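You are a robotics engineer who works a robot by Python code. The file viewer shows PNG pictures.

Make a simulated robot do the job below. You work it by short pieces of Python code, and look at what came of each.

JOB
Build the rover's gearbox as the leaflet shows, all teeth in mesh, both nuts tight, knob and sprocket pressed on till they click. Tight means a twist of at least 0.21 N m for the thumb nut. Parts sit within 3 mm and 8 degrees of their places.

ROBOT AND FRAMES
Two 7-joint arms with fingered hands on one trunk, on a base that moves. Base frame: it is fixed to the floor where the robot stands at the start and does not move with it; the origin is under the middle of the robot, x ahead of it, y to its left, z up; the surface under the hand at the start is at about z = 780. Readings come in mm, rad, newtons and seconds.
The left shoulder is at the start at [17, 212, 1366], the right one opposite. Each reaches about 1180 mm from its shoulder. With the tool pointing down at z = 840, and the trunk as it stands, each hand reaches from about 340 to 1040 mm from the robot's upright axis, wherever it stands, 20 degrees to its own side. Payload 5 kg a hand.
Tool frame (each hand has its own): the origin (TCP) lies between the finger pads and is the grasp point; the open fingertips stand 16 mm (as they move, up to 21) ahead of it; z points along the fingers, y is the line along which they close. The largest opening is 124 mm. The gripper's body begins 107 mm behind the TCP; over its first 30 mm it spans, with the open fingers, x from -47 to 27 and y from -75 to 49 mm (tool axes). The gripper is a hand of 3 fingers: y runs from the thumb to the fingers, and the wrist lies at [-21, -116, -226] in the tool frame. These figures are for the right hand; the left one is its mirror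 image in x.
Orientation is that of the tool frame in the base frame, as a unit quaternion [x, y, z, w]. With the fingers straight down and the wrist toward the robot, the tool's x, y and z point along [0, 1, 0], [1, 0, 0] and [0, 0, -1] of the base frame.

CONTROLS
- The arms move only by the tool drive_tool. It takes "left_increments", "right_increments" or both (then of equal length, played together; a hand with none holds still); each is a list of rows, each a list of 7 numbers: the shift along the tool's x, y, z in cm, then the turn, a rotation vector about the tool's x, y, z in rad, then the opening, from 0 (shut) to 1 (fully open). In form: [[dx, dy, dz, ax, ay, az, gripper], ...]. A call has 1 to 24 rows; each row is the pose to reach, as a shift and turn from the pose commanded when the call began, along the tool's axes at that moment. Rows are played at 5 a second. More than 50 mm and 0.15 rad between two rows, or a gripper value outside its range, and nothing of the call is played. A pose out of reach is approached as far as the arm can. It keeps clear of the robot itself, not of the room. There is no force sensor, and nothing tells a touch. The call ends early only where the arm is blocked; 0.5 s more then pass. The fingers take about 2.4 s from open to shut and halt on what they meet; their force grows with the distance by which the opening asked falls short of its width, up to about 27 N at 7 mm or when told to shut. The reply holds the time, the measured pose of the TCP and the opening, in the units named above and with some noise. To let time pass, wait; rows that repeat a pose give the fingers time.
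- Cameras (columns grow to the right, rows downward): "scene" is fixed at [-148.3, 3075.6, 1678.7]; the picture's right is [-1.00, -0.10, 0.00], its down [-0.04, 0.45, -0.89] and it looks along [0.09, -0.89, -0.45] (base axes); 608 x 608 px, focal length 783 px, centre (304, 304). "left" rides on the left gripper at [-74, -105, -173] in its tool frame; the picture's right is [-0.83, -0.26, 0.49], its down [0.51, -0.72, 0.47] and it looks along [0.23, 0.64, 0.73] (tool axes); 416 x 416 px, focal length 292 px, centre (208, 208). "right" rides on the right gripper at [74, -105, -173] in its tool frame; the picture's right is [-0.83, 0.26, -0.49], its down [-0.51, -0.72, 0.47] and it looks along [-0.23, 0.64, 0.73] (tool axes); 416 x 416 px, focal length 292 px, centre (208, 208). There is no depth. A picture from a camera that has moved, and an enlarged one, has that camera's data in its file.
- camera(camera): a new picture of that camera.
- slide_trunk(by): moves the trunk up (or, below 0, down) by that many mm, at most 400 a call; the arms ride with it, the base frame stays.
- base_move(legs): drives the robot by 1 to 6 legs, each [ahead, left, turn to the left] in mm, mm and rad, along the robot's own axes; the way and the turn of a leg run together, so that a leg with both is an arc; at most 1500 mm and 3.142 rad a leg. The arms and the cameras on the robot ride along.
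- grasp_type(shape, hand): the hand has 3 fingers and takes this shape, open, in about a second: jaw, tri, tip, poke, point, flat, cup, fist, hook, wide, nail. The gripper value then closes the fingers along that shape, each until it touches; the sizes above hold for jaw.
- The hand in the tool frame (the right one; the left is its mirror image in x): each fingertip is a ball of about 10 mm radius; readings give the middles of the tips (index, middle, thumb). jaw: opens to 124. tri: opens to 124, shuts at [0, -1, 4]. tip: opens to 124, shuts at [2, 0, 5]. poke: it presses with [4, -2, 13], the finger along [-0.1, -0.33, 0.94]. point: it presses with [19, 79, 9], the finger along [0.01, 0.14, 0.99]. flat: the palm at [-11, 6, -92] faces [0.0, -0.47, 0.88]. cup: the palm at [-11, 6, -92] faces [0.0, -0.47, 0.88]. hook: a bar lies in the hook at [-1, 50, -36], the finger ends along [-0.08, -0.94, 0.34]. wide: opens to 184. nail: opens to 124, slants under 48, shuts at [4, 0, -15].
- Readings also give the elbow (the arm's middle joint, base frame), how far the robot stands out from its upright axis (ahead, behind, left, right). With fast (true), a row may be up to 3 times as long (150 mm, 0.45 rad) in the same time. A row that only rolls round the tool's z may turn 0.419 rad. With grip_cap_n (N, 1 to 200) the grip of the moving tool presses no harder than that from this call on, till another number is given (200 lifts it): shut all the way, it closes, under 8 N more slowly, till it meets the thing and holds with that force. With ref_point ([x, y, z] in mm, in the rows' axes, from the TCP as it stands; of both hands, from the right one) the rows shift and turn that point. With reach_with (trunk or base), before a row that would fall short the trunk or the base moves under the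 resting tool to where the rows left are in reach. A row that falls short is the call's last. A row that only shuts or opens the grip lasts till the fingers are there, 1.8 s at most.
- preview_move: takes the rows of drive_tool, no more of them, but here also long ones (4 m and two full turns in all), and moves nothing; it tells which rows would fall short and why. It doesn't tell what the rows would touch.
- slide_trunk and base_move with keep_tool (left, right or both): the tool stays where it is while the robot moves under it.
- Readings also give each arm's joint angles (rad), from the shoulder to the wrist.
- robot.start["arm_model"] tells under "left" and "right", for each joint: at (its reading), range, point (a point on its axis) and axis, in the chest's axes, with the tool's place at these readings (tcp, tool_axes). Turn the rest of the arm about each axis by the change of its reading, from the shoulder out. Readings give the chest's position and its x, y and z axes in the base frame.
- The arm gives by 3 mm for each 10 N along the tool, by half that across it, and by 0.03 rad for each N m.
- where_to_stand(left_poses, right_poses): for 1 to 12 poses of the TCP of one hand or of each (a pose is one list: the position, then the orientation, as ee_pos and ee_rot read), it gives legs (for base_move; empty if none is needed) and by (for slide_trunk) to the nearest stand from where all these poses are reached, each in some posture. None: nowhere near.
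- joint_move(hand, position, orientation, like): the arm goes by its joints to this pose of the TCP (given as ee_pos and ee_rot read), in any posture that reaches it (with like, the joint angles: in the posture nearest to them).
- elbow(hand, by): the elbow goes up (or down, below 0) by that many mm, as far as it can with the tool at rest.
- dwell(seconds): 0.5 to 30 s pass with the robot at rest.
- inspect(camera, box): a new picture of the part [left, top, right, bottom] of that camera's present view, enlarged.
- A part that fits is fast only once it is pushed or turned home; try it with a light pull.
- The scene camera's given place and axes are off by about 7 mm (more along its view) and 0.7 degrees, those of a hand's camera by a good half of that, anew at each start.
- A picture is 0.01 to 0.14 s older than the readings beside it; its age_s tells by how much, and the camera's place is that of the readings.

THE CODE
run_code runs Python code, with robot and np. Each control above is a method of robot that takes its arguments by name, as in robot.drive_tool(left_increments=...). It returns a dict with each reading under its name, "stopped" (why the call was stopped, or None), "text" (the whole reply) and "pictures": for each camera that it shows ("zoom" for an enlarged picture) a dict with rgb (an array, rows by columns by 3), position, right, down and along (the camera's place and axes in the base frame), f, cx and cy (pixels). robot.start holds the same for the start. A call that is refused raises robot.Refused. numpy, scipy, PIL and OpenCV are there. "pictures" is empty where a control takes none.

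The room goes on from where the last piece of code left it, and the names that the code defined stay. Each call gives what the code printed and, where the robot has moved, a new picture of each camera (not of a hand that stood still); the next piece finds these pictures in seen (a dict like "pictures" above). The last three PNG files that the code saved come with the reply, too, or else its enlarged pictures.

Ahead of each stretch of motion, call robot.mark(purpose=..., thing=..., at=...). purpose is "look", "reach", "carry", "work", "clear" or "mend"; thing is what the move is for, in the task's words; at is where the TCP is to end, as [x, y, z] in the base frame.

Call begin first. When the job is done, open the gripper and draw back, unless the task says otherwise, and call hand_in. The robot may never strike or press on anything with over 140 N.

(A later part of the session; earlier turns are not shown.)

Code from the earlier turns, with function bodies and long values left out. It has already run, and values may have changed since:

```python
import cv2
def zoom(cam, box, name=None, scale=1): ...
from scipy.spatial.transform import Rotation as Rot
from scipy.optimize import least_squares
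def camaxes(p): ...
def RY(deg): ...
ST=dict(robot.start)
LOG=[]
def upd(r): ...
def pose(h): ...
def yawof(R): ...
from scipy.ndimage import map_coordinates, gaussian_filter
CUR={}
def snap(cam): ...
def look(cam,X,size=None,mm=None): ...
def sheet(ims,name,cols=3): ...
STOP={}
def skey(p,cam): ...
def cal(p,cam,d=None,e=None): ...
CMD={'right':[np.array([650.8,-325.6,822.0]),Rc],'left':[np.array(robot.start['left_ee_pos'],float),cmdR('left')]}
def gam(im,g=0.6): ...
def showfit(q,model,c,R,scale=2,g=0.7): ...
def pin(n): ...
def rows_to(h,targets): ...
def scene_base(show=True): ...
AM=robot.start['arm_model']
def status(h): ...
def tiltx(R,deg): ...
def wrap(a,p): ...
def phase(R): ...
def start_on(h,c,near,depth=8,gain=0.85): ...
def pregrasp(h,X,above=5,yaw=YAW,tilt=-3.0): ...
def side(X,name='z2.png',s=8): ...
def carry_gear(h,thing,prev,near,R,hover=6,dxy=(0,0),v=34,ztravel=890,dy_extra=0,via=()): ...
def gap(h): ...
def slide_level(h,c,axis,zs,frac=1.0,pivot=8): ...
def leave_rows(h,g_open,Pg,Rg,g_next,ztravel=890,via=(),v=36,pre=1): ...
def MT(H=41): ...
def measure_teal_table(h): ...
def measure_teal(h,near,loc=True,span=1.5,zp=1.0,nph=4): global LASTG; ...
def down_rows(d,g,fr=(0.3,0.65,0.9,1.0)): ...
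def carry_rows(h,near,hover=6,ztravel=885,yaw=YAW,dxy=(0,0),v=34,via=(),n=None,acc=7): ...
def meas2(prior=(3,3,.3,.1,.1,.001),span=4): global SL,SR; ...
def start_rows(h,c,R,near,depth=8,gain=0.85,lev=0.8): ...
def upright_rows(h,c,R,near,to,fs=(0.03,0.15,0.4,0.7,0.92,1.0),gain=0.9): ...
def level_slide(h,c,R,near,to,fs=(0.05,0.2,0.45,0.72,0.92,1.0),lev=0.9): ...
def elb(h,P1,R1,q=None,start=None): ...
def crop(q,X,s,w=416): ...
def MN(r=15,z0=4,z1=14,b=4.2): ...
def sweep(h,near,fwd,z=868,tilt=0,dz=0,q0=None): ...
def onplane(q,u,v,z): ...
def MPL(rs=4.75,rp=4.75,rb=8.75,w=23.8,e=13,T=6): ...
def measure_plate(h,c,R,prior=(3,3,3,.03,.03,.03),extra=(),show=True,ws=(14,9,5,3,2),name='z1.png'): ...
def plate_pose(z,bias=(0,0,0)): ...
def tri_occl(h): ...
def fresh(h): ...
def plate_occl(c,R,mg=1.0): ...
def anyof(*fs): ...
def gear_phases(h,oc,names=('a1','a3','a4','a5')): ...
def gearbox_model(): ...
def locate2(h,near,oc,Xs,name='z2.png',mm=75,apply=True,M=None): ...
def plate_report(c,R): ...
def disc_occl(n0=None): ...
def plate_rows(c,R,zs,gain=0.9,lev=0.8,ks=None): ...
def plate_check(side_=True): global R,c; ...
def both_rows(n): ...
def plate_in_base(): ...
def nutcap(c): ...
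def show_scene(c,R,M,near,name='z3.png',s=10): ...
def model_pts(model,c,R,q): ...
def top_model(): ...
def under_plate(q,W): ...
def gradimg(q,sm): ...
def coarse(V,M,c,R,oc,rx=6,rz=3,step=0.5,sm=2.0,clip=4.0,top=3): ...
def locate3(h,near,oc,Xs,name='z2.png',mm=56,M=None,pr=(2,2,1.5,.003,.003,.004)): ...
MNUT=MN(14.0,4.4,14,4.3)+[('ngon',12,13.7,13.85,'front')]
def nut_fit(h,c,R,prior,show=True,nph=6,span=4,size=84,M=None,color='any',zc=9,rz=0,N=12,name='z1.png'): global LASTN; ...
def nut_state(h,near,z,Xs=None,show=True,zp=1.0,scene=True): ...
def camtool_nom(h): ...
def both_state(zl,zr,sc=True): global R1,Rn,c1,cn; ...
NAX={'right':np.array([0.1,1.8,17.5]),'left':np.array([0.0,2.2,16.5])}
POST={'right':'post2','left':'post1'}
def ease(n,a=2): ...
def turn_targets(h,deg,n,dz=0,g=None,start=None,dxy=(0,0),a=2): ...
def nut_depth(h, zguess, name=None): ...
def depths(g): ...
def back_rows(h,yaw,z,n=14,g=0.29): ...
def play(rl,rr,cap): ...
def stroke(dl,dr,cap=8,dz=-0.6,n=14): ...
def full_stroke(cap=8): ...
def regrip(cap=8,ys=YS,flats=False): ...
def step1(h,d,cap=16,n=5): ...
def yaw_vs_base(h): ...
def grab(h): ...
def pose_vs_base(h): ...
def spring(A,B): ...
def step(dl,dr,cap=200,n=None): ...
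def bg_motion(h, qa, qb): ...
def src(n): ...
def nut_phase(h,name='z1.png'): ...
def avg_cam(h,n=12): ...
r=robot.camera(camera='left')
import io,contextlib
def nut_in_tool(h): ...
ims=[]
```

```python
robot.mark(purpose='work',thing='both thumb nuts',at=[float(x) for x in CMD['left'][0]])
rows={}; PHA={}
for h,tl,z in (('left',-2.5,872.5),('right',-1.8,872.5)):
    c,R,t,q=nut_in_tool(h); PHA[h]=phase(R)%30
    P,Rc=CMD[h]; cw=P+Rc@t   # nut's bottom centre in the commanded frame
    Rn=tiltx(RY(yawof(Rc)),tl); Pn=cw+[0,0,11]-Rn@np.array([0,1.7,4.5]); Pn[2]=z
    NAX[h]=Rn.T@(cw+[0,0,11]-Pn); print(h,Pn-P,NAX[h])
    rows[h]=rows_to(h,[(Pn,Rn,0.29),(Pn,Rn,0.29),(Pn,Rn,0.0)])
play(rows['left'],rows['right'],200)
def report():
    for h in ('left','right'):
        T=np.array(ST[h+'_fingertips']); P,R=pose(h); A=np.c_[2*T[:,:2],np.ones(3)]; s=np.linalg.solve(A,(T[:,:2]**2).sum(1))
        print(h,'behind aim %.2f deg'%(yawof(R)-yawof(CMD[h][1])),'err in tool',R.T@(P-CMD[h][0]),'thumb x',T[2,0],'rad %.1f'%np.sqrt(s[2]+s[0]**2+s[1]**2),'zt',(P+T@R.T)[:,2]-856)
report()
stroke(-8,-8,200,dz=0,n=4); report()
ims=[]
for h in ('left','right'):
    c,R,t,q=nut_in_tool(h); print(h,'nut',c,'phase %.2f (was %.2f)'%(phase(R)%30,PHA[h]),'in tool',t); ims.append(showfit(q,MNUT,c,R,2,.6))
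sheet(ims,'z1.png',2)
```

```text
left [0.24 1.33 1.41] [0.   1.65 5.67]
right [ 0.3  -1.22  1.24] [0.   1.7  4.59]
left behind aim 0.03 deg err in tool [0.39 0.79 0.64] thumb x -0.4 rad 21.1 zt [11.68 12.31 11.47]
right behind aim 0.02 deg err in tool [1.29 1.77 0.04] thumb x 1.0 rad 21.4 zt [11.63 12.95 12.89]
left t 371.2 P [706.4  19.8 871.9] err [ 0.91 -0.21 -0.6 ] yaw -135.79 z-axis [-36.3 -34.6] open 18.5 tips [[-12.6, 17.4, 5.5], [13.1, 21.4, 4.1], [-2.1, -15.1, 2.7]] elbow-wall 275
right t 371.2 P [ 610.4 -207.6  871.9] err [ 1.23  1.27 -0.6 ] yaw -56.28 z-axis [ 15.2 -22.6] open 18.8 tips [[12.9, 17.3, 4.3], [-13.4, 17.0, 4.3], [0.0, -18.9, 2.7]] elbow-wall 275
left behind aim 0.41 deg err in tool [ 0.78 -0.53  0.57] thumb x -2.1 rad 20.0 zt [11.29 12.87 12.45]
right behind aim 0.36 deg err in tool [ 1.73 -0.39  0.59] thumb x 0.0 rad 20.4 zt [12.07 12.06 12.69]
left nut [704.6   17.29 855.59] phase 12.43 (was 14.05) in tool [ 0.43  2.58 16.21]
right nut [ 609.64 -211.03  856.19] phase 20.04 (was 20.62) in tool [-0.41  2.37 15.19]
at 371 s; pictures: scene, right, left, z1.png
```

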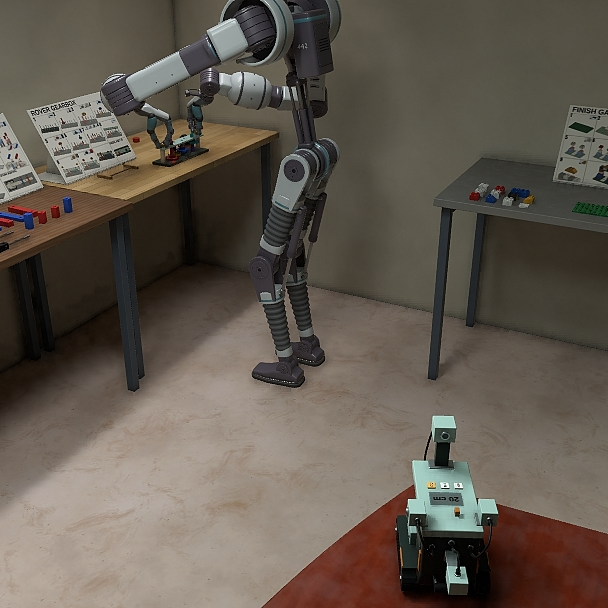

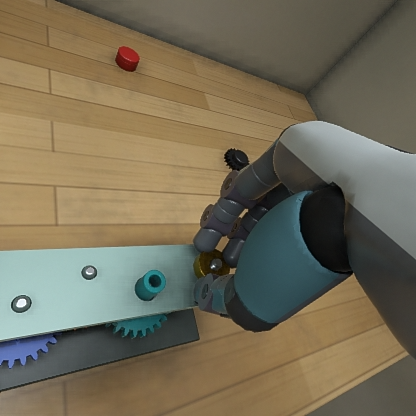

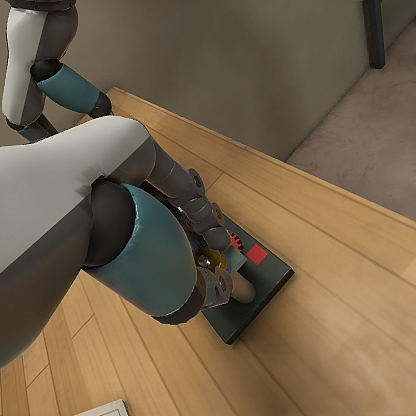

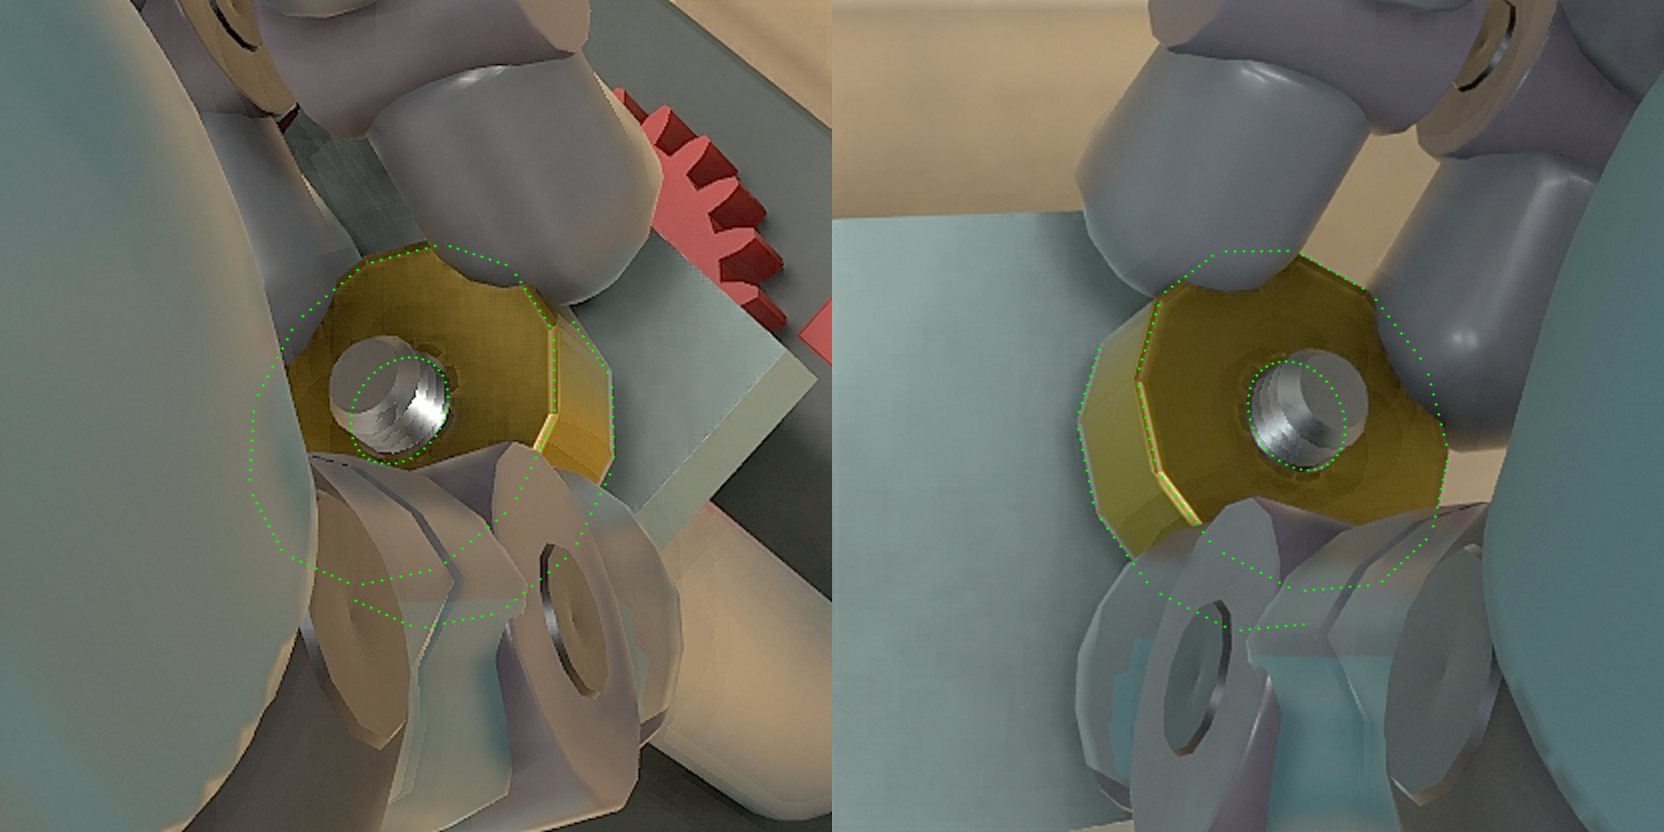

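```python
def nutlook():
    ims=[]
    for h in ('left','right'):
        c,R,t,q=nut_in_tool(h); print(h,'nut',c,'phase %.2f (was %.2f)'%(phase(R)%30,PHA[h]),'in tool',t); ims.append(showfit(q,MNUT,c,R,2,.6))
    sheet(ims,'z1.png',2)
stroke(-7,-7,200,dz=0,n=3); report(); nutlook()
```

```text
left t 372.5 P [707.5  19.4 872.2] err [ 1.86 -0.43 -0.3 ] yaw -142.97 z-axis [-37.5 -26. ] open 18.6 tips [[-12.6, 17.4, 5.5], [13.6, 21.5, 3.8], [-2.5, -15.4, 3.5]] elbow-wall 291
right t 372.5 P [ 609.4 -207.5  872. ] err [ 0.04  1.26 -0.5 ] yaw -63.65 z-axis [ 12.7 -27.8] open 18.2 tips [[12.2, 16.0, 4.1], [-13.4, 17.0, 4.3], [-2.9, -18.8, 1.8]] elbow-wall 291
left behind aim 0.23 deg err in tool [ 1.46 -1.23  0.24] thumb x -2.5 rad 20.3 zt [11.52 13.36 12.01]
right behind aim -0.00 deg err in tool [ 0.59 -1.12  0.47] thumb x -2.9 rad 20.0 zt [12.38 12.23 13.63]
left nut [704.5   17.73 855.59] phase 12.72 (was 14.05) in tool [ 0.23  1.74 15.34]
right nut [ 611.11 -211.37  856.47] phase 20.28 (was 20.62) in tool [-0.4   2.97 15.39]
at 372 s; pictures: scene, right, left, z1.png
```

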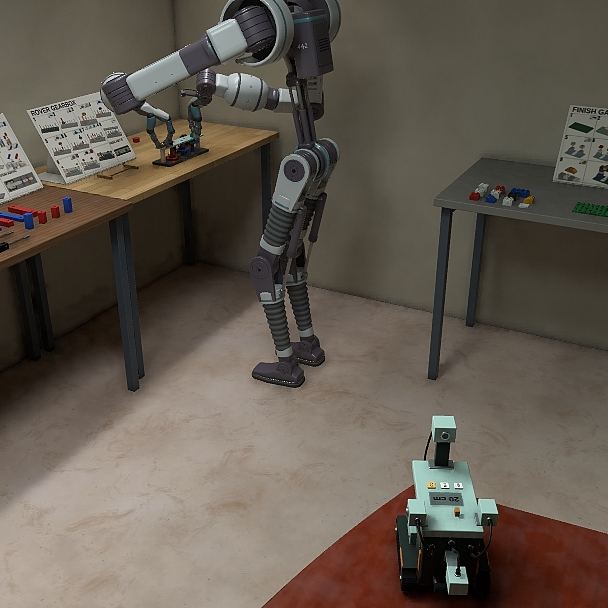

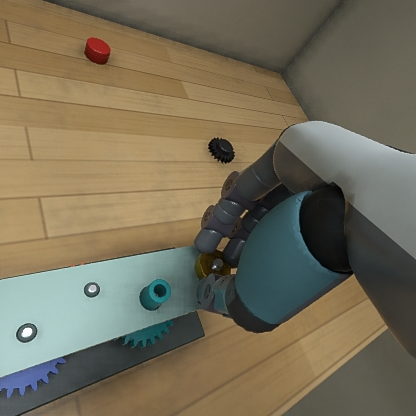

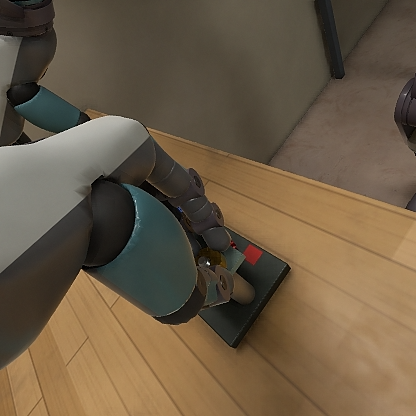

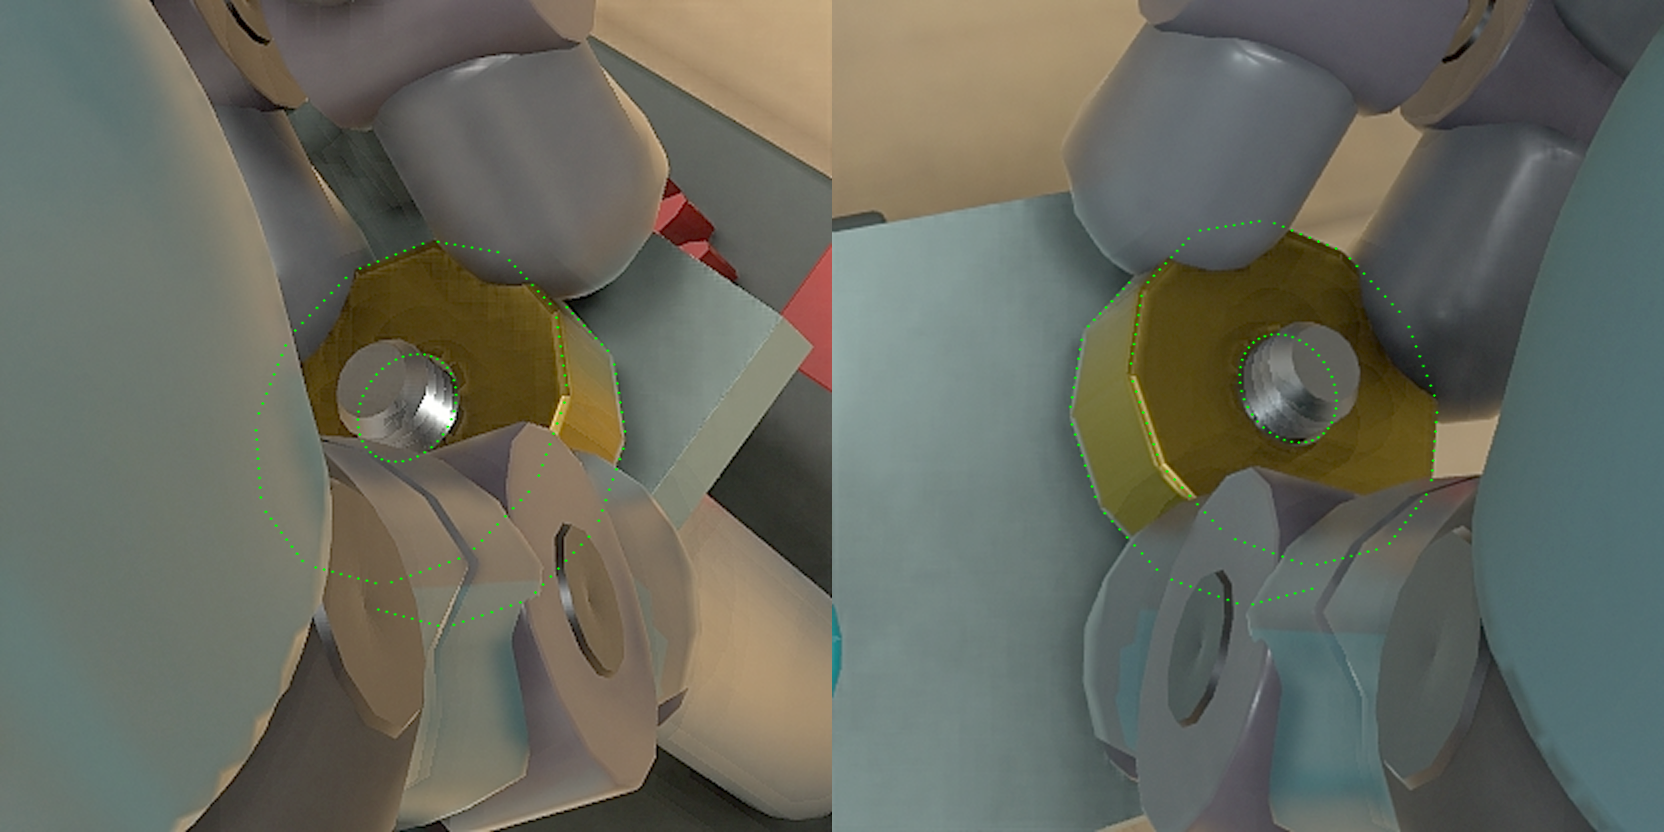

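```python
def thumbpic(h): return cal(look(h,pin(POST[h])-[0,0,10],size=104),h,e=np.zeros(6))
A_={h:thumbpic(h) for h in ('left','right')}; GA={h:grab(h) for h in ('left','right')}; S_={h:seen[h]['rgb'].copy() for h in ('left','right')}
r=upd(robot.dwell(seconds=1.5)); print(r['time_s']); report()
for h in ('left','right'): snap(h)
B_={h:thumbpic(h) for h in ('left','right')}; GB={h:grab(h) for h in ('left','right')}
ims=[]
for h in ('left','right'):
    a=cv2.cvtColor(GA[h]['rgb'],cv2.COLOR_RGB2GRAY); b=cv2.cvtColor(GB[h]['rgb'],cv2.COLOR_RGB2GRAY)
    ims.append(cv2.resize(gam(np.dstack([a,b,b]),0.6),None,fx=2,fy=2,interpolation=cv2.INTER_CUBIC))
for h in ('left','right'):
    print(A_[h]['cx'],B_[h]['cx'],A_[h]['cy'],B_[h]['cy'])
    a=cv2.cvtColor(A_[h]['rgb'],cv2.COLOR_RGB2GRAY); b=cv2.cvtColor(B_[h]['rgb'],cv2.COLOR_RGB2GRAY)
    b=cv2.warpAffine(b,np.float32([[1,0,A_[h]['cx']-B_[h]['cx']],[0,1,A_[h]['cy']-B_[h]['cy']]]),b.shape[::-1])
    ims.append(cv2.resize(gam(np.dstack([a,b,b]),0.6),None,fx=2,fy=2,interpolation=cv2.INTER_CUBIC))
sheet(ims,'z1.png',2)
```

```text
374.0
left behind aim 0.23 deg err in tool [ 1.4  -1.15  0.25] thumb x -2.5 rad 20.3 zt [11.52 13.36 12.01]
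right behind aim 0.24 deg err in tool [ 0.51 -1.17  0.46] thumb x 0.0 rad 19.5 zt [12.38 12.24 13.06]
216.0 216.0 -16.0 -16.0
192.0 192.0 -32.0 -32.0
at 374 s; pictures: scene, z1.png
```

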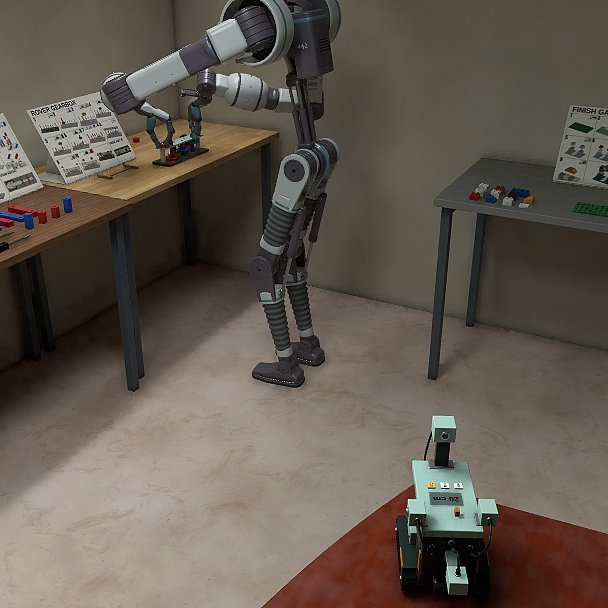

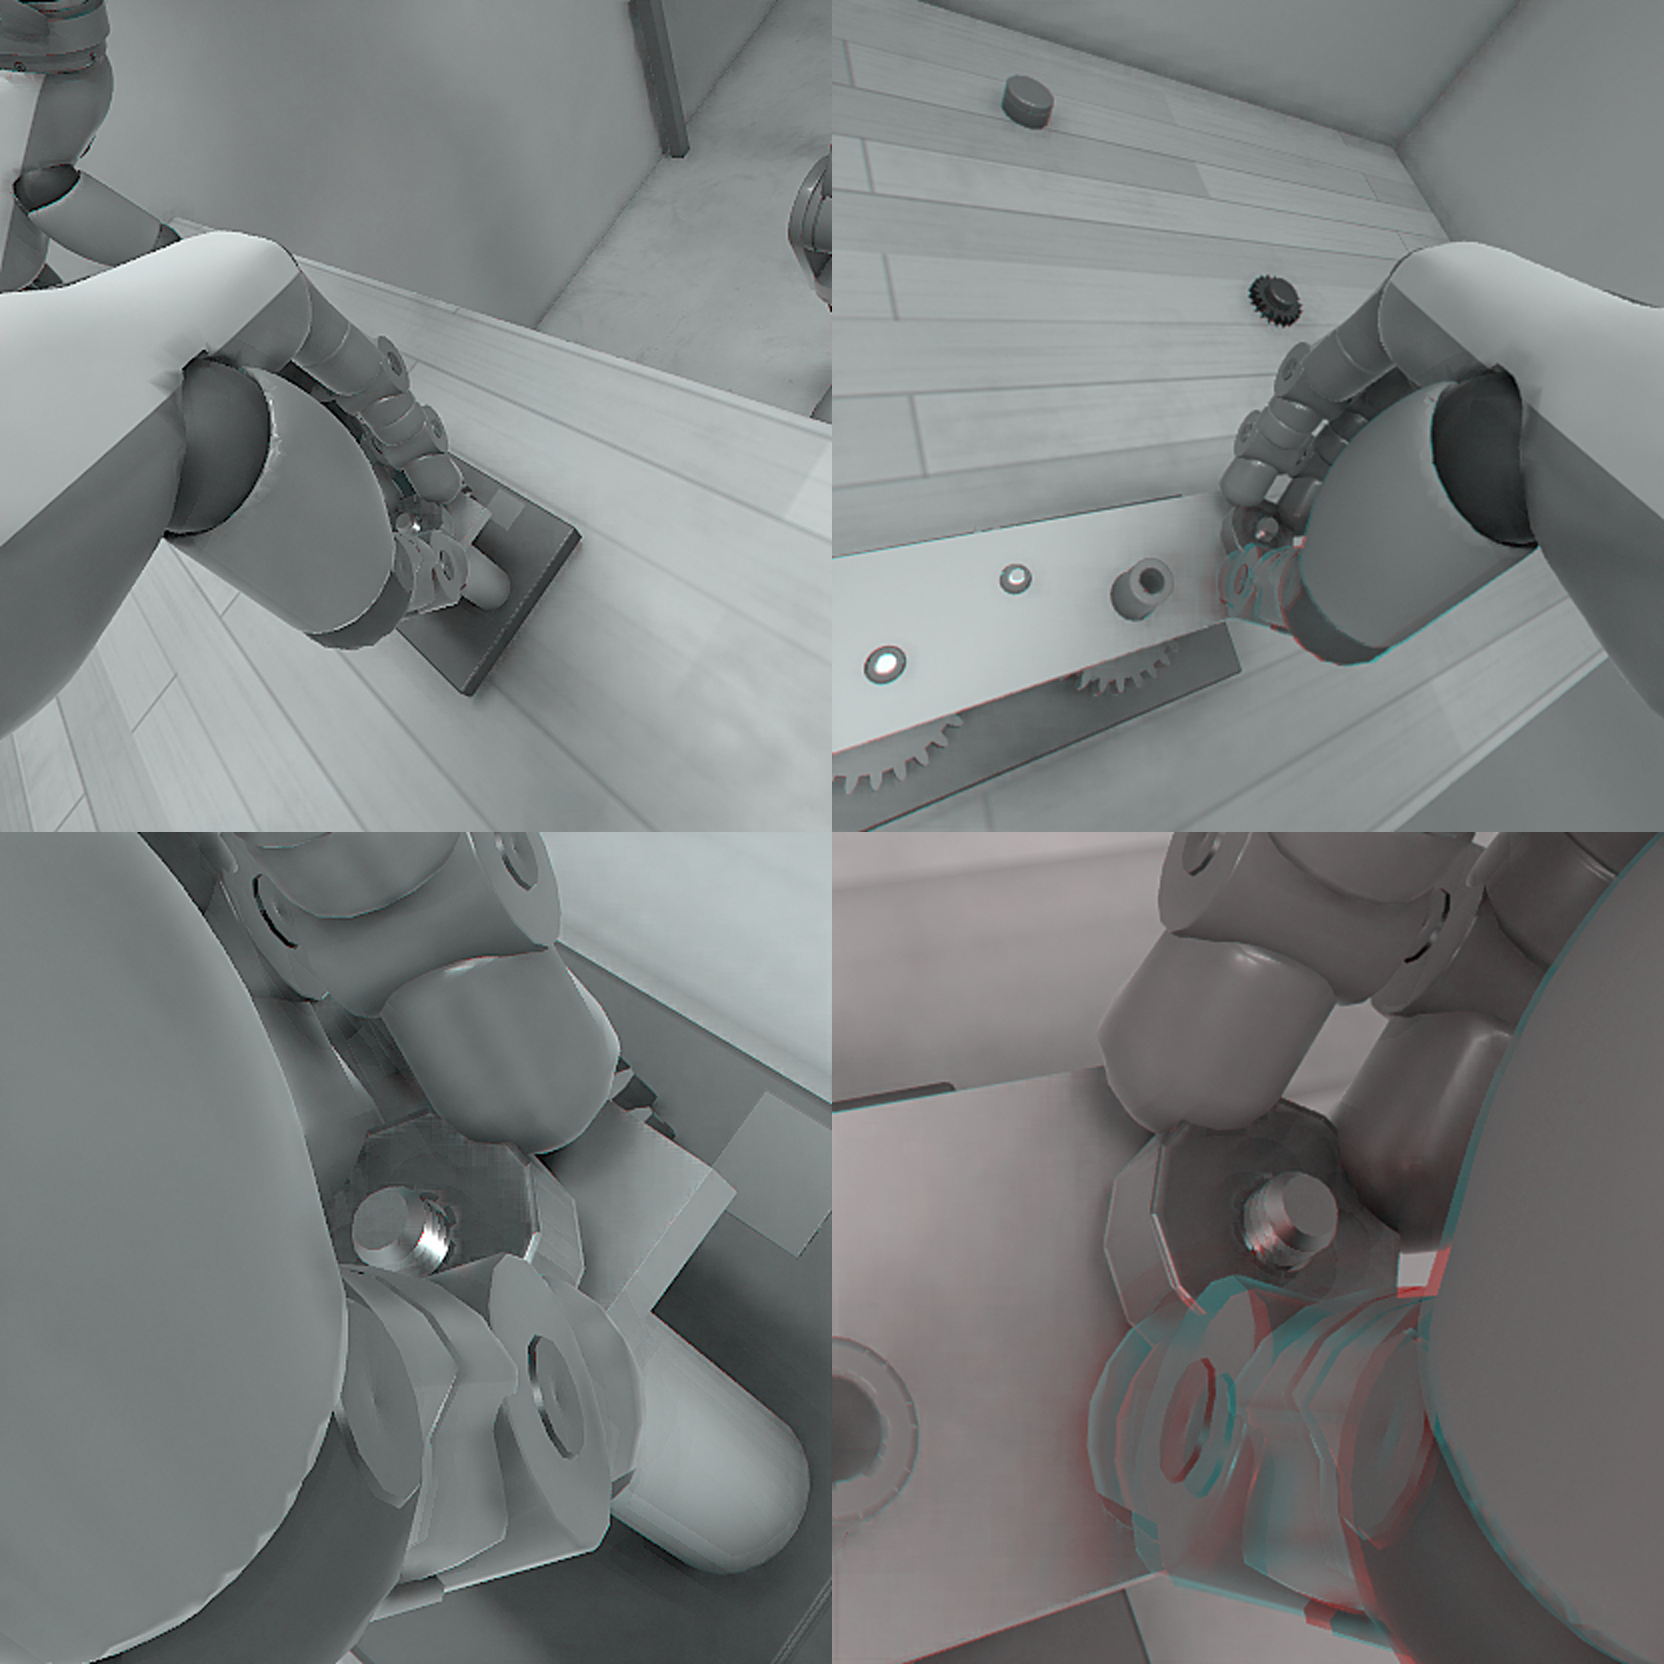

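```python
def flowrep(h,qa,qb,boxes):
    a=cv2.cvtColor(qa['rgb'],cv2.COLOR_RGB2GRAY).astype(float); b=cv2.cvtColor(qb['rgb'],cv2.COLOR_RGB2GRAY).astype(float)
    nf=lambda x:(lambda f:(f-gaussian_filter(f,8))/(gaussian_filter(f,8)+10))(gaussian_filter(x,1.2))
    a,b=nf(a),nf(b); out={}
    for n,(l,t,r_,bt) in boxes.items():
        v,u=np.mgrid[t:bt,l:r_]; ia=a[v,u].ravel()
        f=lambda x: map_coordinates(b,[v.ravel()+x[1],u.ravel()+x[0]],order=3,mode='nearest')-ia
        s=min((least_squares(f,x0,diff_step=None,x_scale=1.0) for x0 in ([0.01,0.01],[2,2],[-2,2],[2,-2],[-2,-2])),key=lambda s:s.cost); out[n]=np.round(s.x/5.4,2).tolist()
    print(h,'mm (right,down):',out)
BOX={'left':{'index':(195,65,312,140),'thumb':(235,225,290,330),'post':(172,175,228,212)},
     'right':{'index':(130,55,240,135),'middle':(250,90,300,160),'thumb':(135,245,225,350),'post':(203,168,255,215)}}
def fixpic(h): 
    b=[154,212,258,316] if h=='left' else [160,216,264,320]
    return zoom(h,b)
for h in ('left','right'): snap(h)
P0={h:fixpic(h) for h in ('left','right')}; G0={h:grab(h) for h in ('left','right')}
row=[[0,0,0,0,0,0,0.0]]*2
play(row,row,19); report()
for h in ('left','right'): snap(h)
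P1={h:fixpic(h) for h in ('left','right')}
ims=[]
for h in ('left','right'):
    flowrep(h,P0[h],P1[h],BOX[h])
    a=cv2.cvtColor(P0[h]['rgb'],cv2.COLOR_RGB2GRAY); b=cv2.cvtColor(P1[h]['rgb'],cv2.COLOR_RGB2GRAY)
    ims.append(cv2.resize(gam(np.dstack([a,b,b]),0.6),None,fx=2,fy=2,interpolation=cv2.INTER_CUBIC))
sheet(ims,'z1.png',2)
```

```text
left behind aim 0.23 deg err in tool [ 1.44 -0.85 -0.25] thumb x -2.5 rad 20.3 zt [12.06 13.85 12.5 ]
right behind aim 0.13 deg err in tool [ 0.15 -0.89  0.27] thumb x 0.2 rad 20.2 zt [11.82 12.1  12.65]
left mm (right,down): {'index': [0.11, 0.24], 'thumb': [0.48, 0.25], 'post': [0.45, 0.37]}
right mm (right,down): {'index': [-0.26, 0.04], 'middle': [-0.6, -0.21], 'thumb': [-0.63, 0.39], 'post': [-0.56, 0.16]}
at 375 s; pictures: scene, z1.png
```

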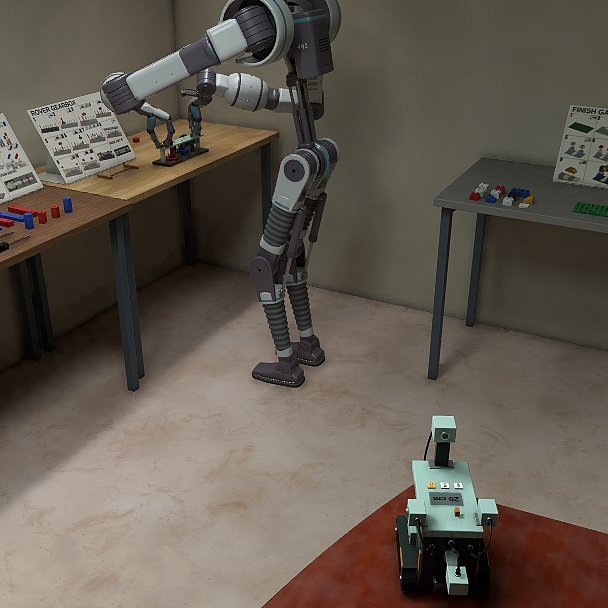

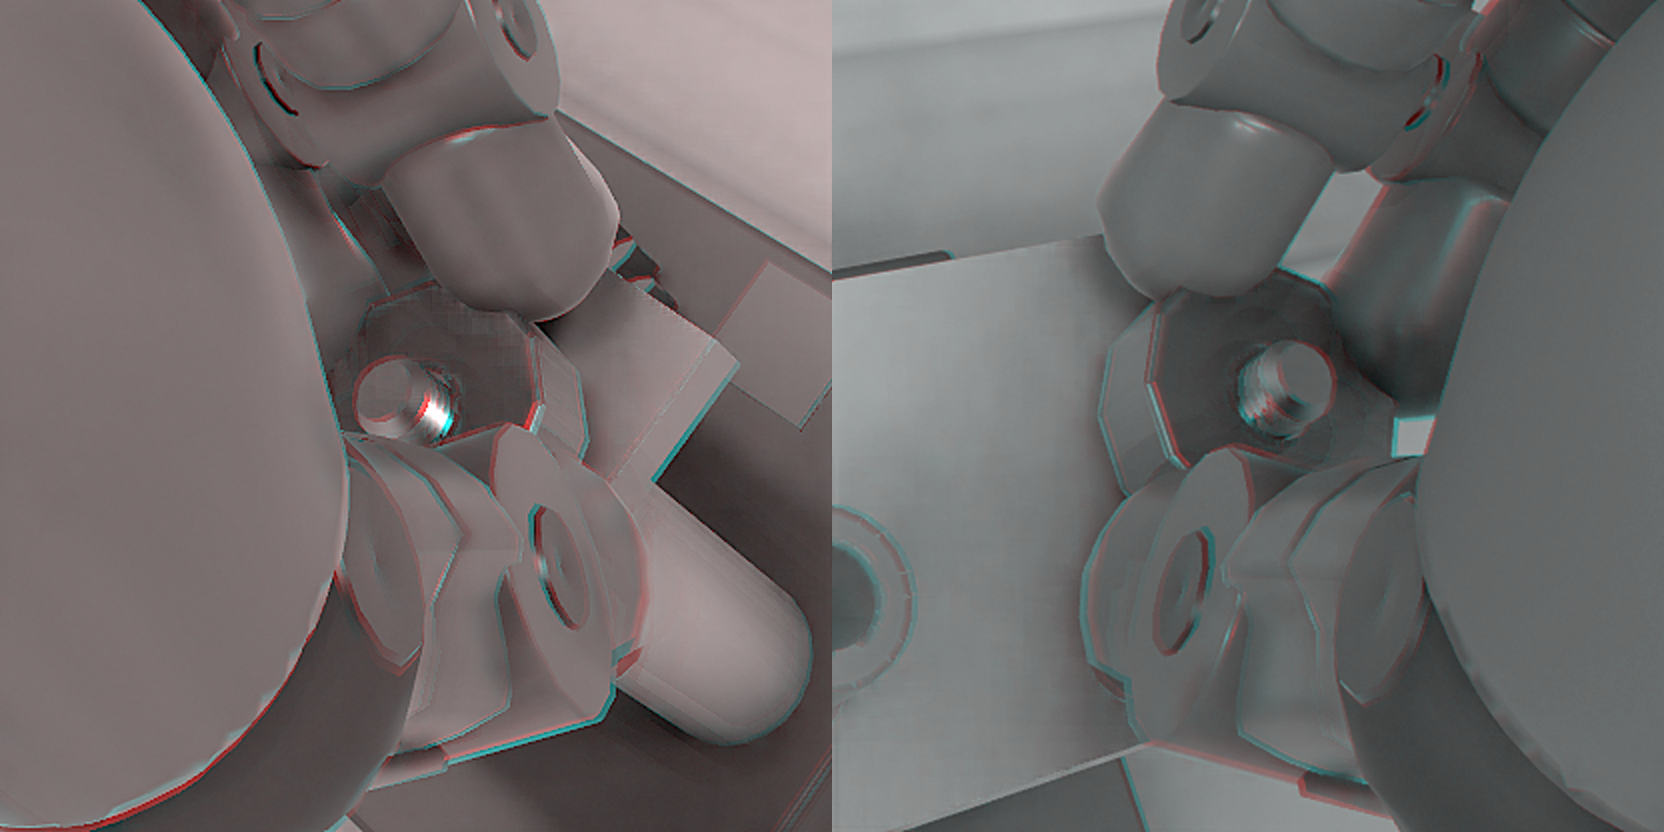

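```python
print(MNUT); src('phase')
def deltas(L,h,ph):
    R=Rot.from_quat(L[h+'_ee_rot']).as_matrix(); T=np.array(L[h+'_fingertips'])
    A=np.c_[2*T[:,:2],np.ones(3)]; s=np.linalg.solve(A,(T[:,:2]**2).sum(1)); W=np.c_[T[:,:2]-s[:2],np.zeros(3)]@R.T
    return np.round((np.degrees(np.arctan2(W[:,1],W[:,0]))-ph)%30,1)
for h,ph in (('left',13.0),('right',20.5)):
    for L in LOG[-12:]: print(h,L['time_s'],'yaw %.2f'%yawof(Rot.from_quat(L[h+'_ee_rot']).as_matrix()),deltas(L,h,ph),L[h+'_fingertips'][2])
```

```text
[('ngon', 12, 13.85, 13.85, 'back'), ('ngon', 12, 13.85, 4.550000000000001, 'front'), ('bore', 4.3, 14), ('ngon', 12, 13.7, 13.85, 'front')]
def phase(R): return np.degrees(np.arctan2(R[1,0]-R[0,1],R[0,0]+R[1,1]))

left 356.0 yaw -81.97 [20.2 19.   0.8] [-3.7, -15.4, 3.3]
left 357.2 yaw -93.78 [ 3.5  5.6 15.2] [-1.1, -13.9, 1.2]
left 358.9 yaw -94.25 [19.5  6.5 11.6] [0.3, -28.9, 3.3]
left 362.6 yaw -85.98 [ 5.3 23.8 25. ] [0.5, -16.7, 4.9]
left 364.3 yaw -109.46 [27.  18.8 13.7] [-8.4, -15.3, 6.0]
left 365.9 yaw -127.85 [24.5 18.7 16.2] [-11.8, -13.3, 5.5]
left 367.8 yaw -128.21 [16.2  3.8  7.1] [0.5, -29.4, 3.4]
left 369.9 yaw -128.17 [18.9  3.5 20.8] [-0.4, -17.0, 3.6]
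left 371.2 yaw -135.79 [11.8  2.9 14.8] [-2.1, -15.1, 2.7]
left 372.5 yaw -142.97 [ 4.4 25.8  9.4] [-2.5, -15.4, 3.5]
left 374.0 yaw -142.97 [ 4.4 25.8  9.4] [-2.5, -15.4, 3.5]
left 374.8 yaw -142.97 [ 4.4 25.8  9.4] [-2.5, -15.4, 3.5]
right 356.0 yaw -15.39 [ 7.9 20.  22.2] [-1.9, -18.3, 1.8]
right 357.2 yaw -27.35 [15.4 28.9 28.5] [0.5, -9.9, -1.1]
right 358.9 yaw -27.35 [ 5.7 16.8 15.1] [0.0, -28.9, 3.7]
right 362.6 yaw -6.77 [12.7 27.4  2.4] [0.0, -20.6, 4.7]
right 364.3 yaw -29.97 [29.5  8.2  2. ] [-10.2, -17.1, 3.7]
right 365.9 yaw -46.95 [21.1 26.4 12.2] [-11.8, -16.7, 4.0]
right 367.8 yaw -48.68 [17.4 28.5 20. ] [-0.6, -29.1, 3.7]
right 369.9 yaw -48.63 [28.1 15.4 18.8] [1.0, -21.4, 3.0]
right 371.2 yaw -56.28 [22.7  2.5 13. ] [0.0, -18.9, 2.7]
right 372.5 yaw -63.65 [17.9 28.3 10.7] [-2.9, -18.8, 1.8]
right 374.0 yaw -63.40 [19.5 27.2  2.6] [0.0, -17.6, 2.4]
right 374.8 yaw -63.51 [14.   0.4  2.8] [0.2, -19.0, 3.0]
at 375 s; pictures: none, as the robot has not moved
```

```python
rows={}
for h in ('left','right'):
    P,Rc=CMD[h]; T=[(P+[0,0,-0.5],Rc,0.0),(P+[0,0,-1.0],Rc,0.0)]
    T+=turn_targets(h,-32,5,dz=-0.5,g=0.0,start=(P+[0,0,-1.0],Rc),a=1)
    rows[h]=rows_to(h,T)
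print(robot.preview_move(left_increments=rows['left'],right_increments=rows['right'])['text'][:300])
play(rows['left'],rows['right'],200); report(); nutlook(); p=scene_base(False)
```

```text
every row is in reach
left fingertips at the last pose, as now bent (base frame): [[688.0, 30.0, 867.0], [686.0, 4.0, 868.0], [722.0, 23.0, 867.0]]
right fingertips at the last pose, as now bent (base frame): [[621.0, -227.0, 866.0], [596.0, -225.0, 867.0], [612.0, -190.0, 867.0]]
left behind aim 0.46 deg err in tool [-1.04 -1.23  0.73] thumb x -9.2 rad 20.2 zt [10.97 11.01 11.47]
right behind aim 1.06 deg err in tool [ 4.31 -0.5  -0.81] thumb x -4.8 rad 19.8 zt [11.46 11.66 13.01]
left nut [701.92  16.57 855.93] phase 25.06 (was 14.05) in tool [ 2.7   4.97 15.37]
right nut [ 609.28 -210.58  856.57] phase 8.82 (was 20.62) in tool [-3.23  3.05 14.82]
base shift in scene px [(-2.0, -1.0, 0.97), (-7.75, 5.75, 0.64), (-5.5, 7.25, 0.65), (-1.5, -0.25, 0.9)]
at 377 s; pictures: scene, right, left, z1.png
```

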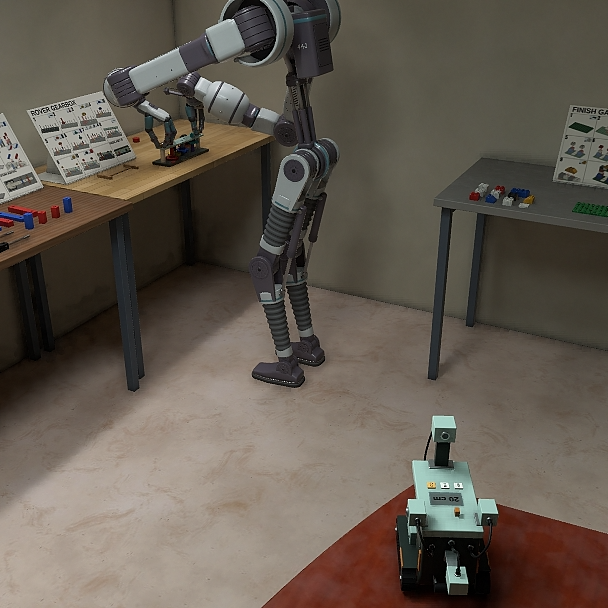

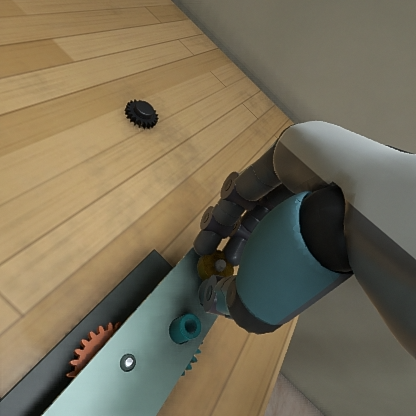

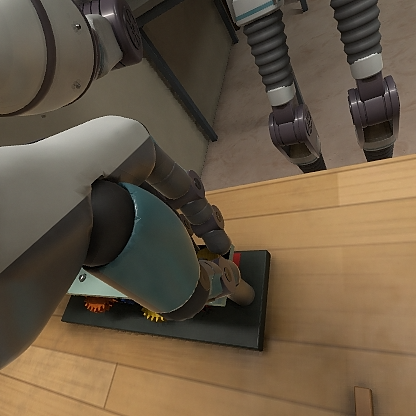

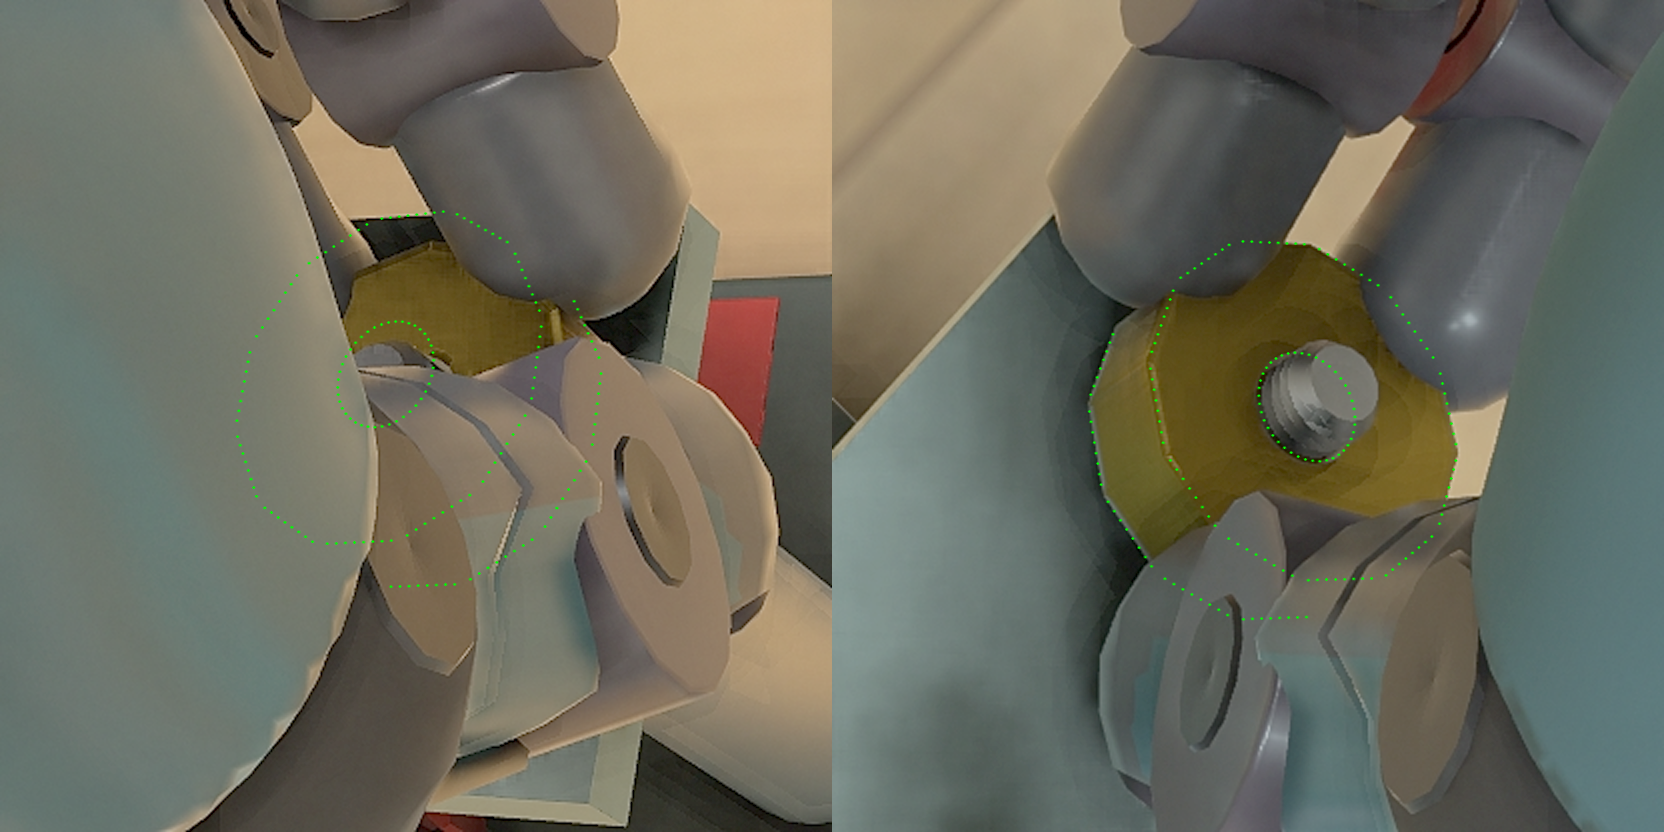

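```python
robot.mark(purpose='work',thing='thumb nut on the first post',at=[float(x) for x in CMD['left'][0]])
h='left'; P,Rc=CMD[h]; T=np.array(ST[h+'_fingertips']); A=np.c_[2*T[:,:2],np.ones(3)]; s=np.linalg.solve(A,(T[:,:2]**2).sum(1))
Pm,Rm=pose(h); cw=Pm+Rm@np.r_[s[:2],4.5]; print('nut by tips',cw,'in commanded frame',Rc.T@(cw-P))
cw=np.r_[0.5*(cw[:2]+[704.5,17.6]),cw[2]]
Rn=tiltx(RY(-168),-2.5); NAX[h]=np.array([-2.3,1.7,4.5]); Pn=cw-Rn@NAX[h]; Pn[2]=871.8
Tl=[(P,Rc,0.29),(P,Rc,0.29),(Pn,Rn,0.29),(Pn,Rn,0.29),(Pn,Rn,0.0)]
rl=rows_to(h,Tl)
Pr,Rr=CMD['right']; Pa,Ra=pose('right'); Pr2=np.r_[Pa[:2],Pr[2]+0.5]; Rr2=Rot.from_euler('z',1.0,degrees=True).as_matrix()@Rr
rr=rows_to('right',[(Pr2,Rr2,0.0)])
play(rl,rr,200); report(); nutlook()
```

```text
nut by tips [705.41  15.52 865.82] in commanded frame [3.27 0.65 5.21]
left behind aim -0.14 deg err in tool [ 1.76  0.92 -1.37] thumb x -0.8 rad 22.7 zt [13.37 12.23 12.99]
right behind aim -0.29 deg err in tool [-0.43  5.48 -0.74] thumb x 14.8 rad 13.8 zt [10.08 12.39 22.42]
left nut [705.31  17.93 856.71] phase 12.02 (was 14.05) in tool [-4.29 -0.1  15.25]
right nut [ 609.94 -210.51  856.19] phase 9.15 (was 20.62) in tool [-3.09 -2.47 14.66]
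at 378 s; pictures: scene, right, left, z1.png
```

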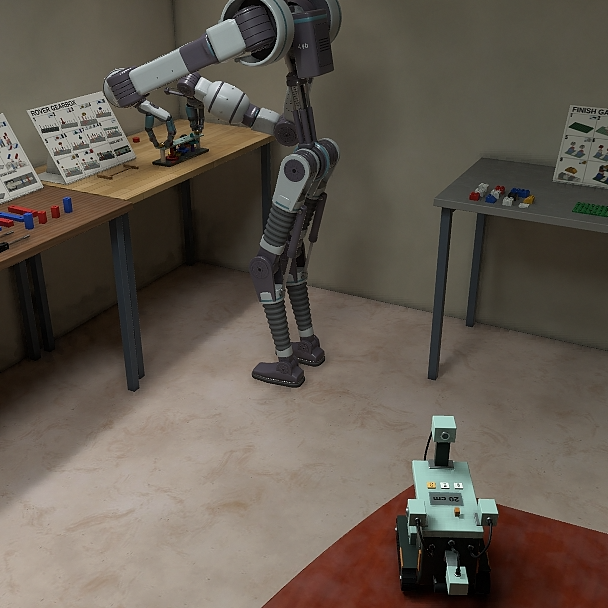

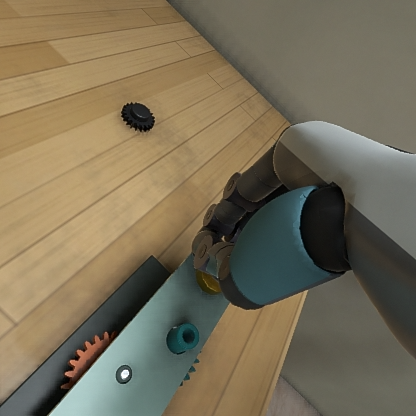

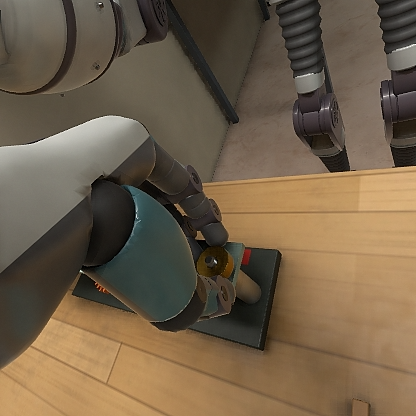

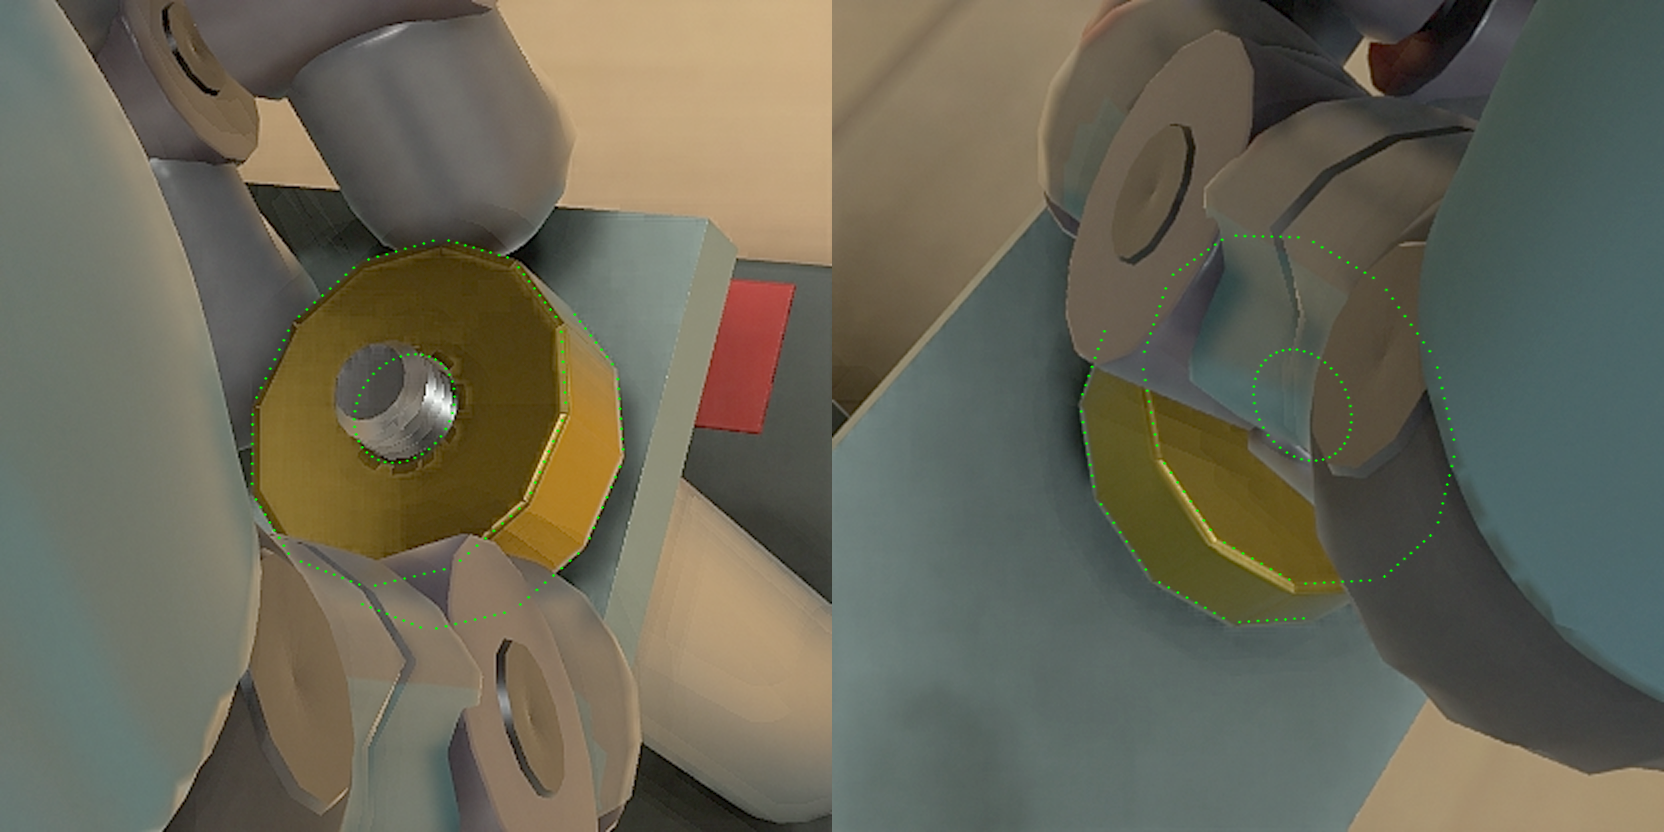

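```python
p=scene_base(False); status('left'); status('right')
side(pin('post1')-[0,0,19],'z1.png'); side(pin('post2')-[0,0,19],'z2.png')
```

```text
base shift in scene px [(-2.0, -1.0, 0.98), (-8.75, 6.0, 0.66), (-4.5, 7.5, 0.66), (-1.25, 0.0, 0.92)]
left t 378.3 P [706.8  12.8 873.2] err [-0.49 -1.91  1.4 ] yaw -168.14 z-axis [-37.8  -5.4] open 22.4 tips [[-12.5, 21.8, 4.7], [13.3, 17.2, 5.6], [-0.8, -21.4, 3.4]] elbow-wall 458
right t 378.3 P [ 613.8 -213.8  872.4] err [-0.9 -5.4  0.9] yaw -94.93 z-axis [ -1.3 -30. ] open 10.1 tips [[10.4, 22.3, 7.0], [-11.8, 13.5, 4.4], [14.8, 6.7, -5.8]] elbow-wall 458
at 378 s; pictures: z1.png, z2.png
```

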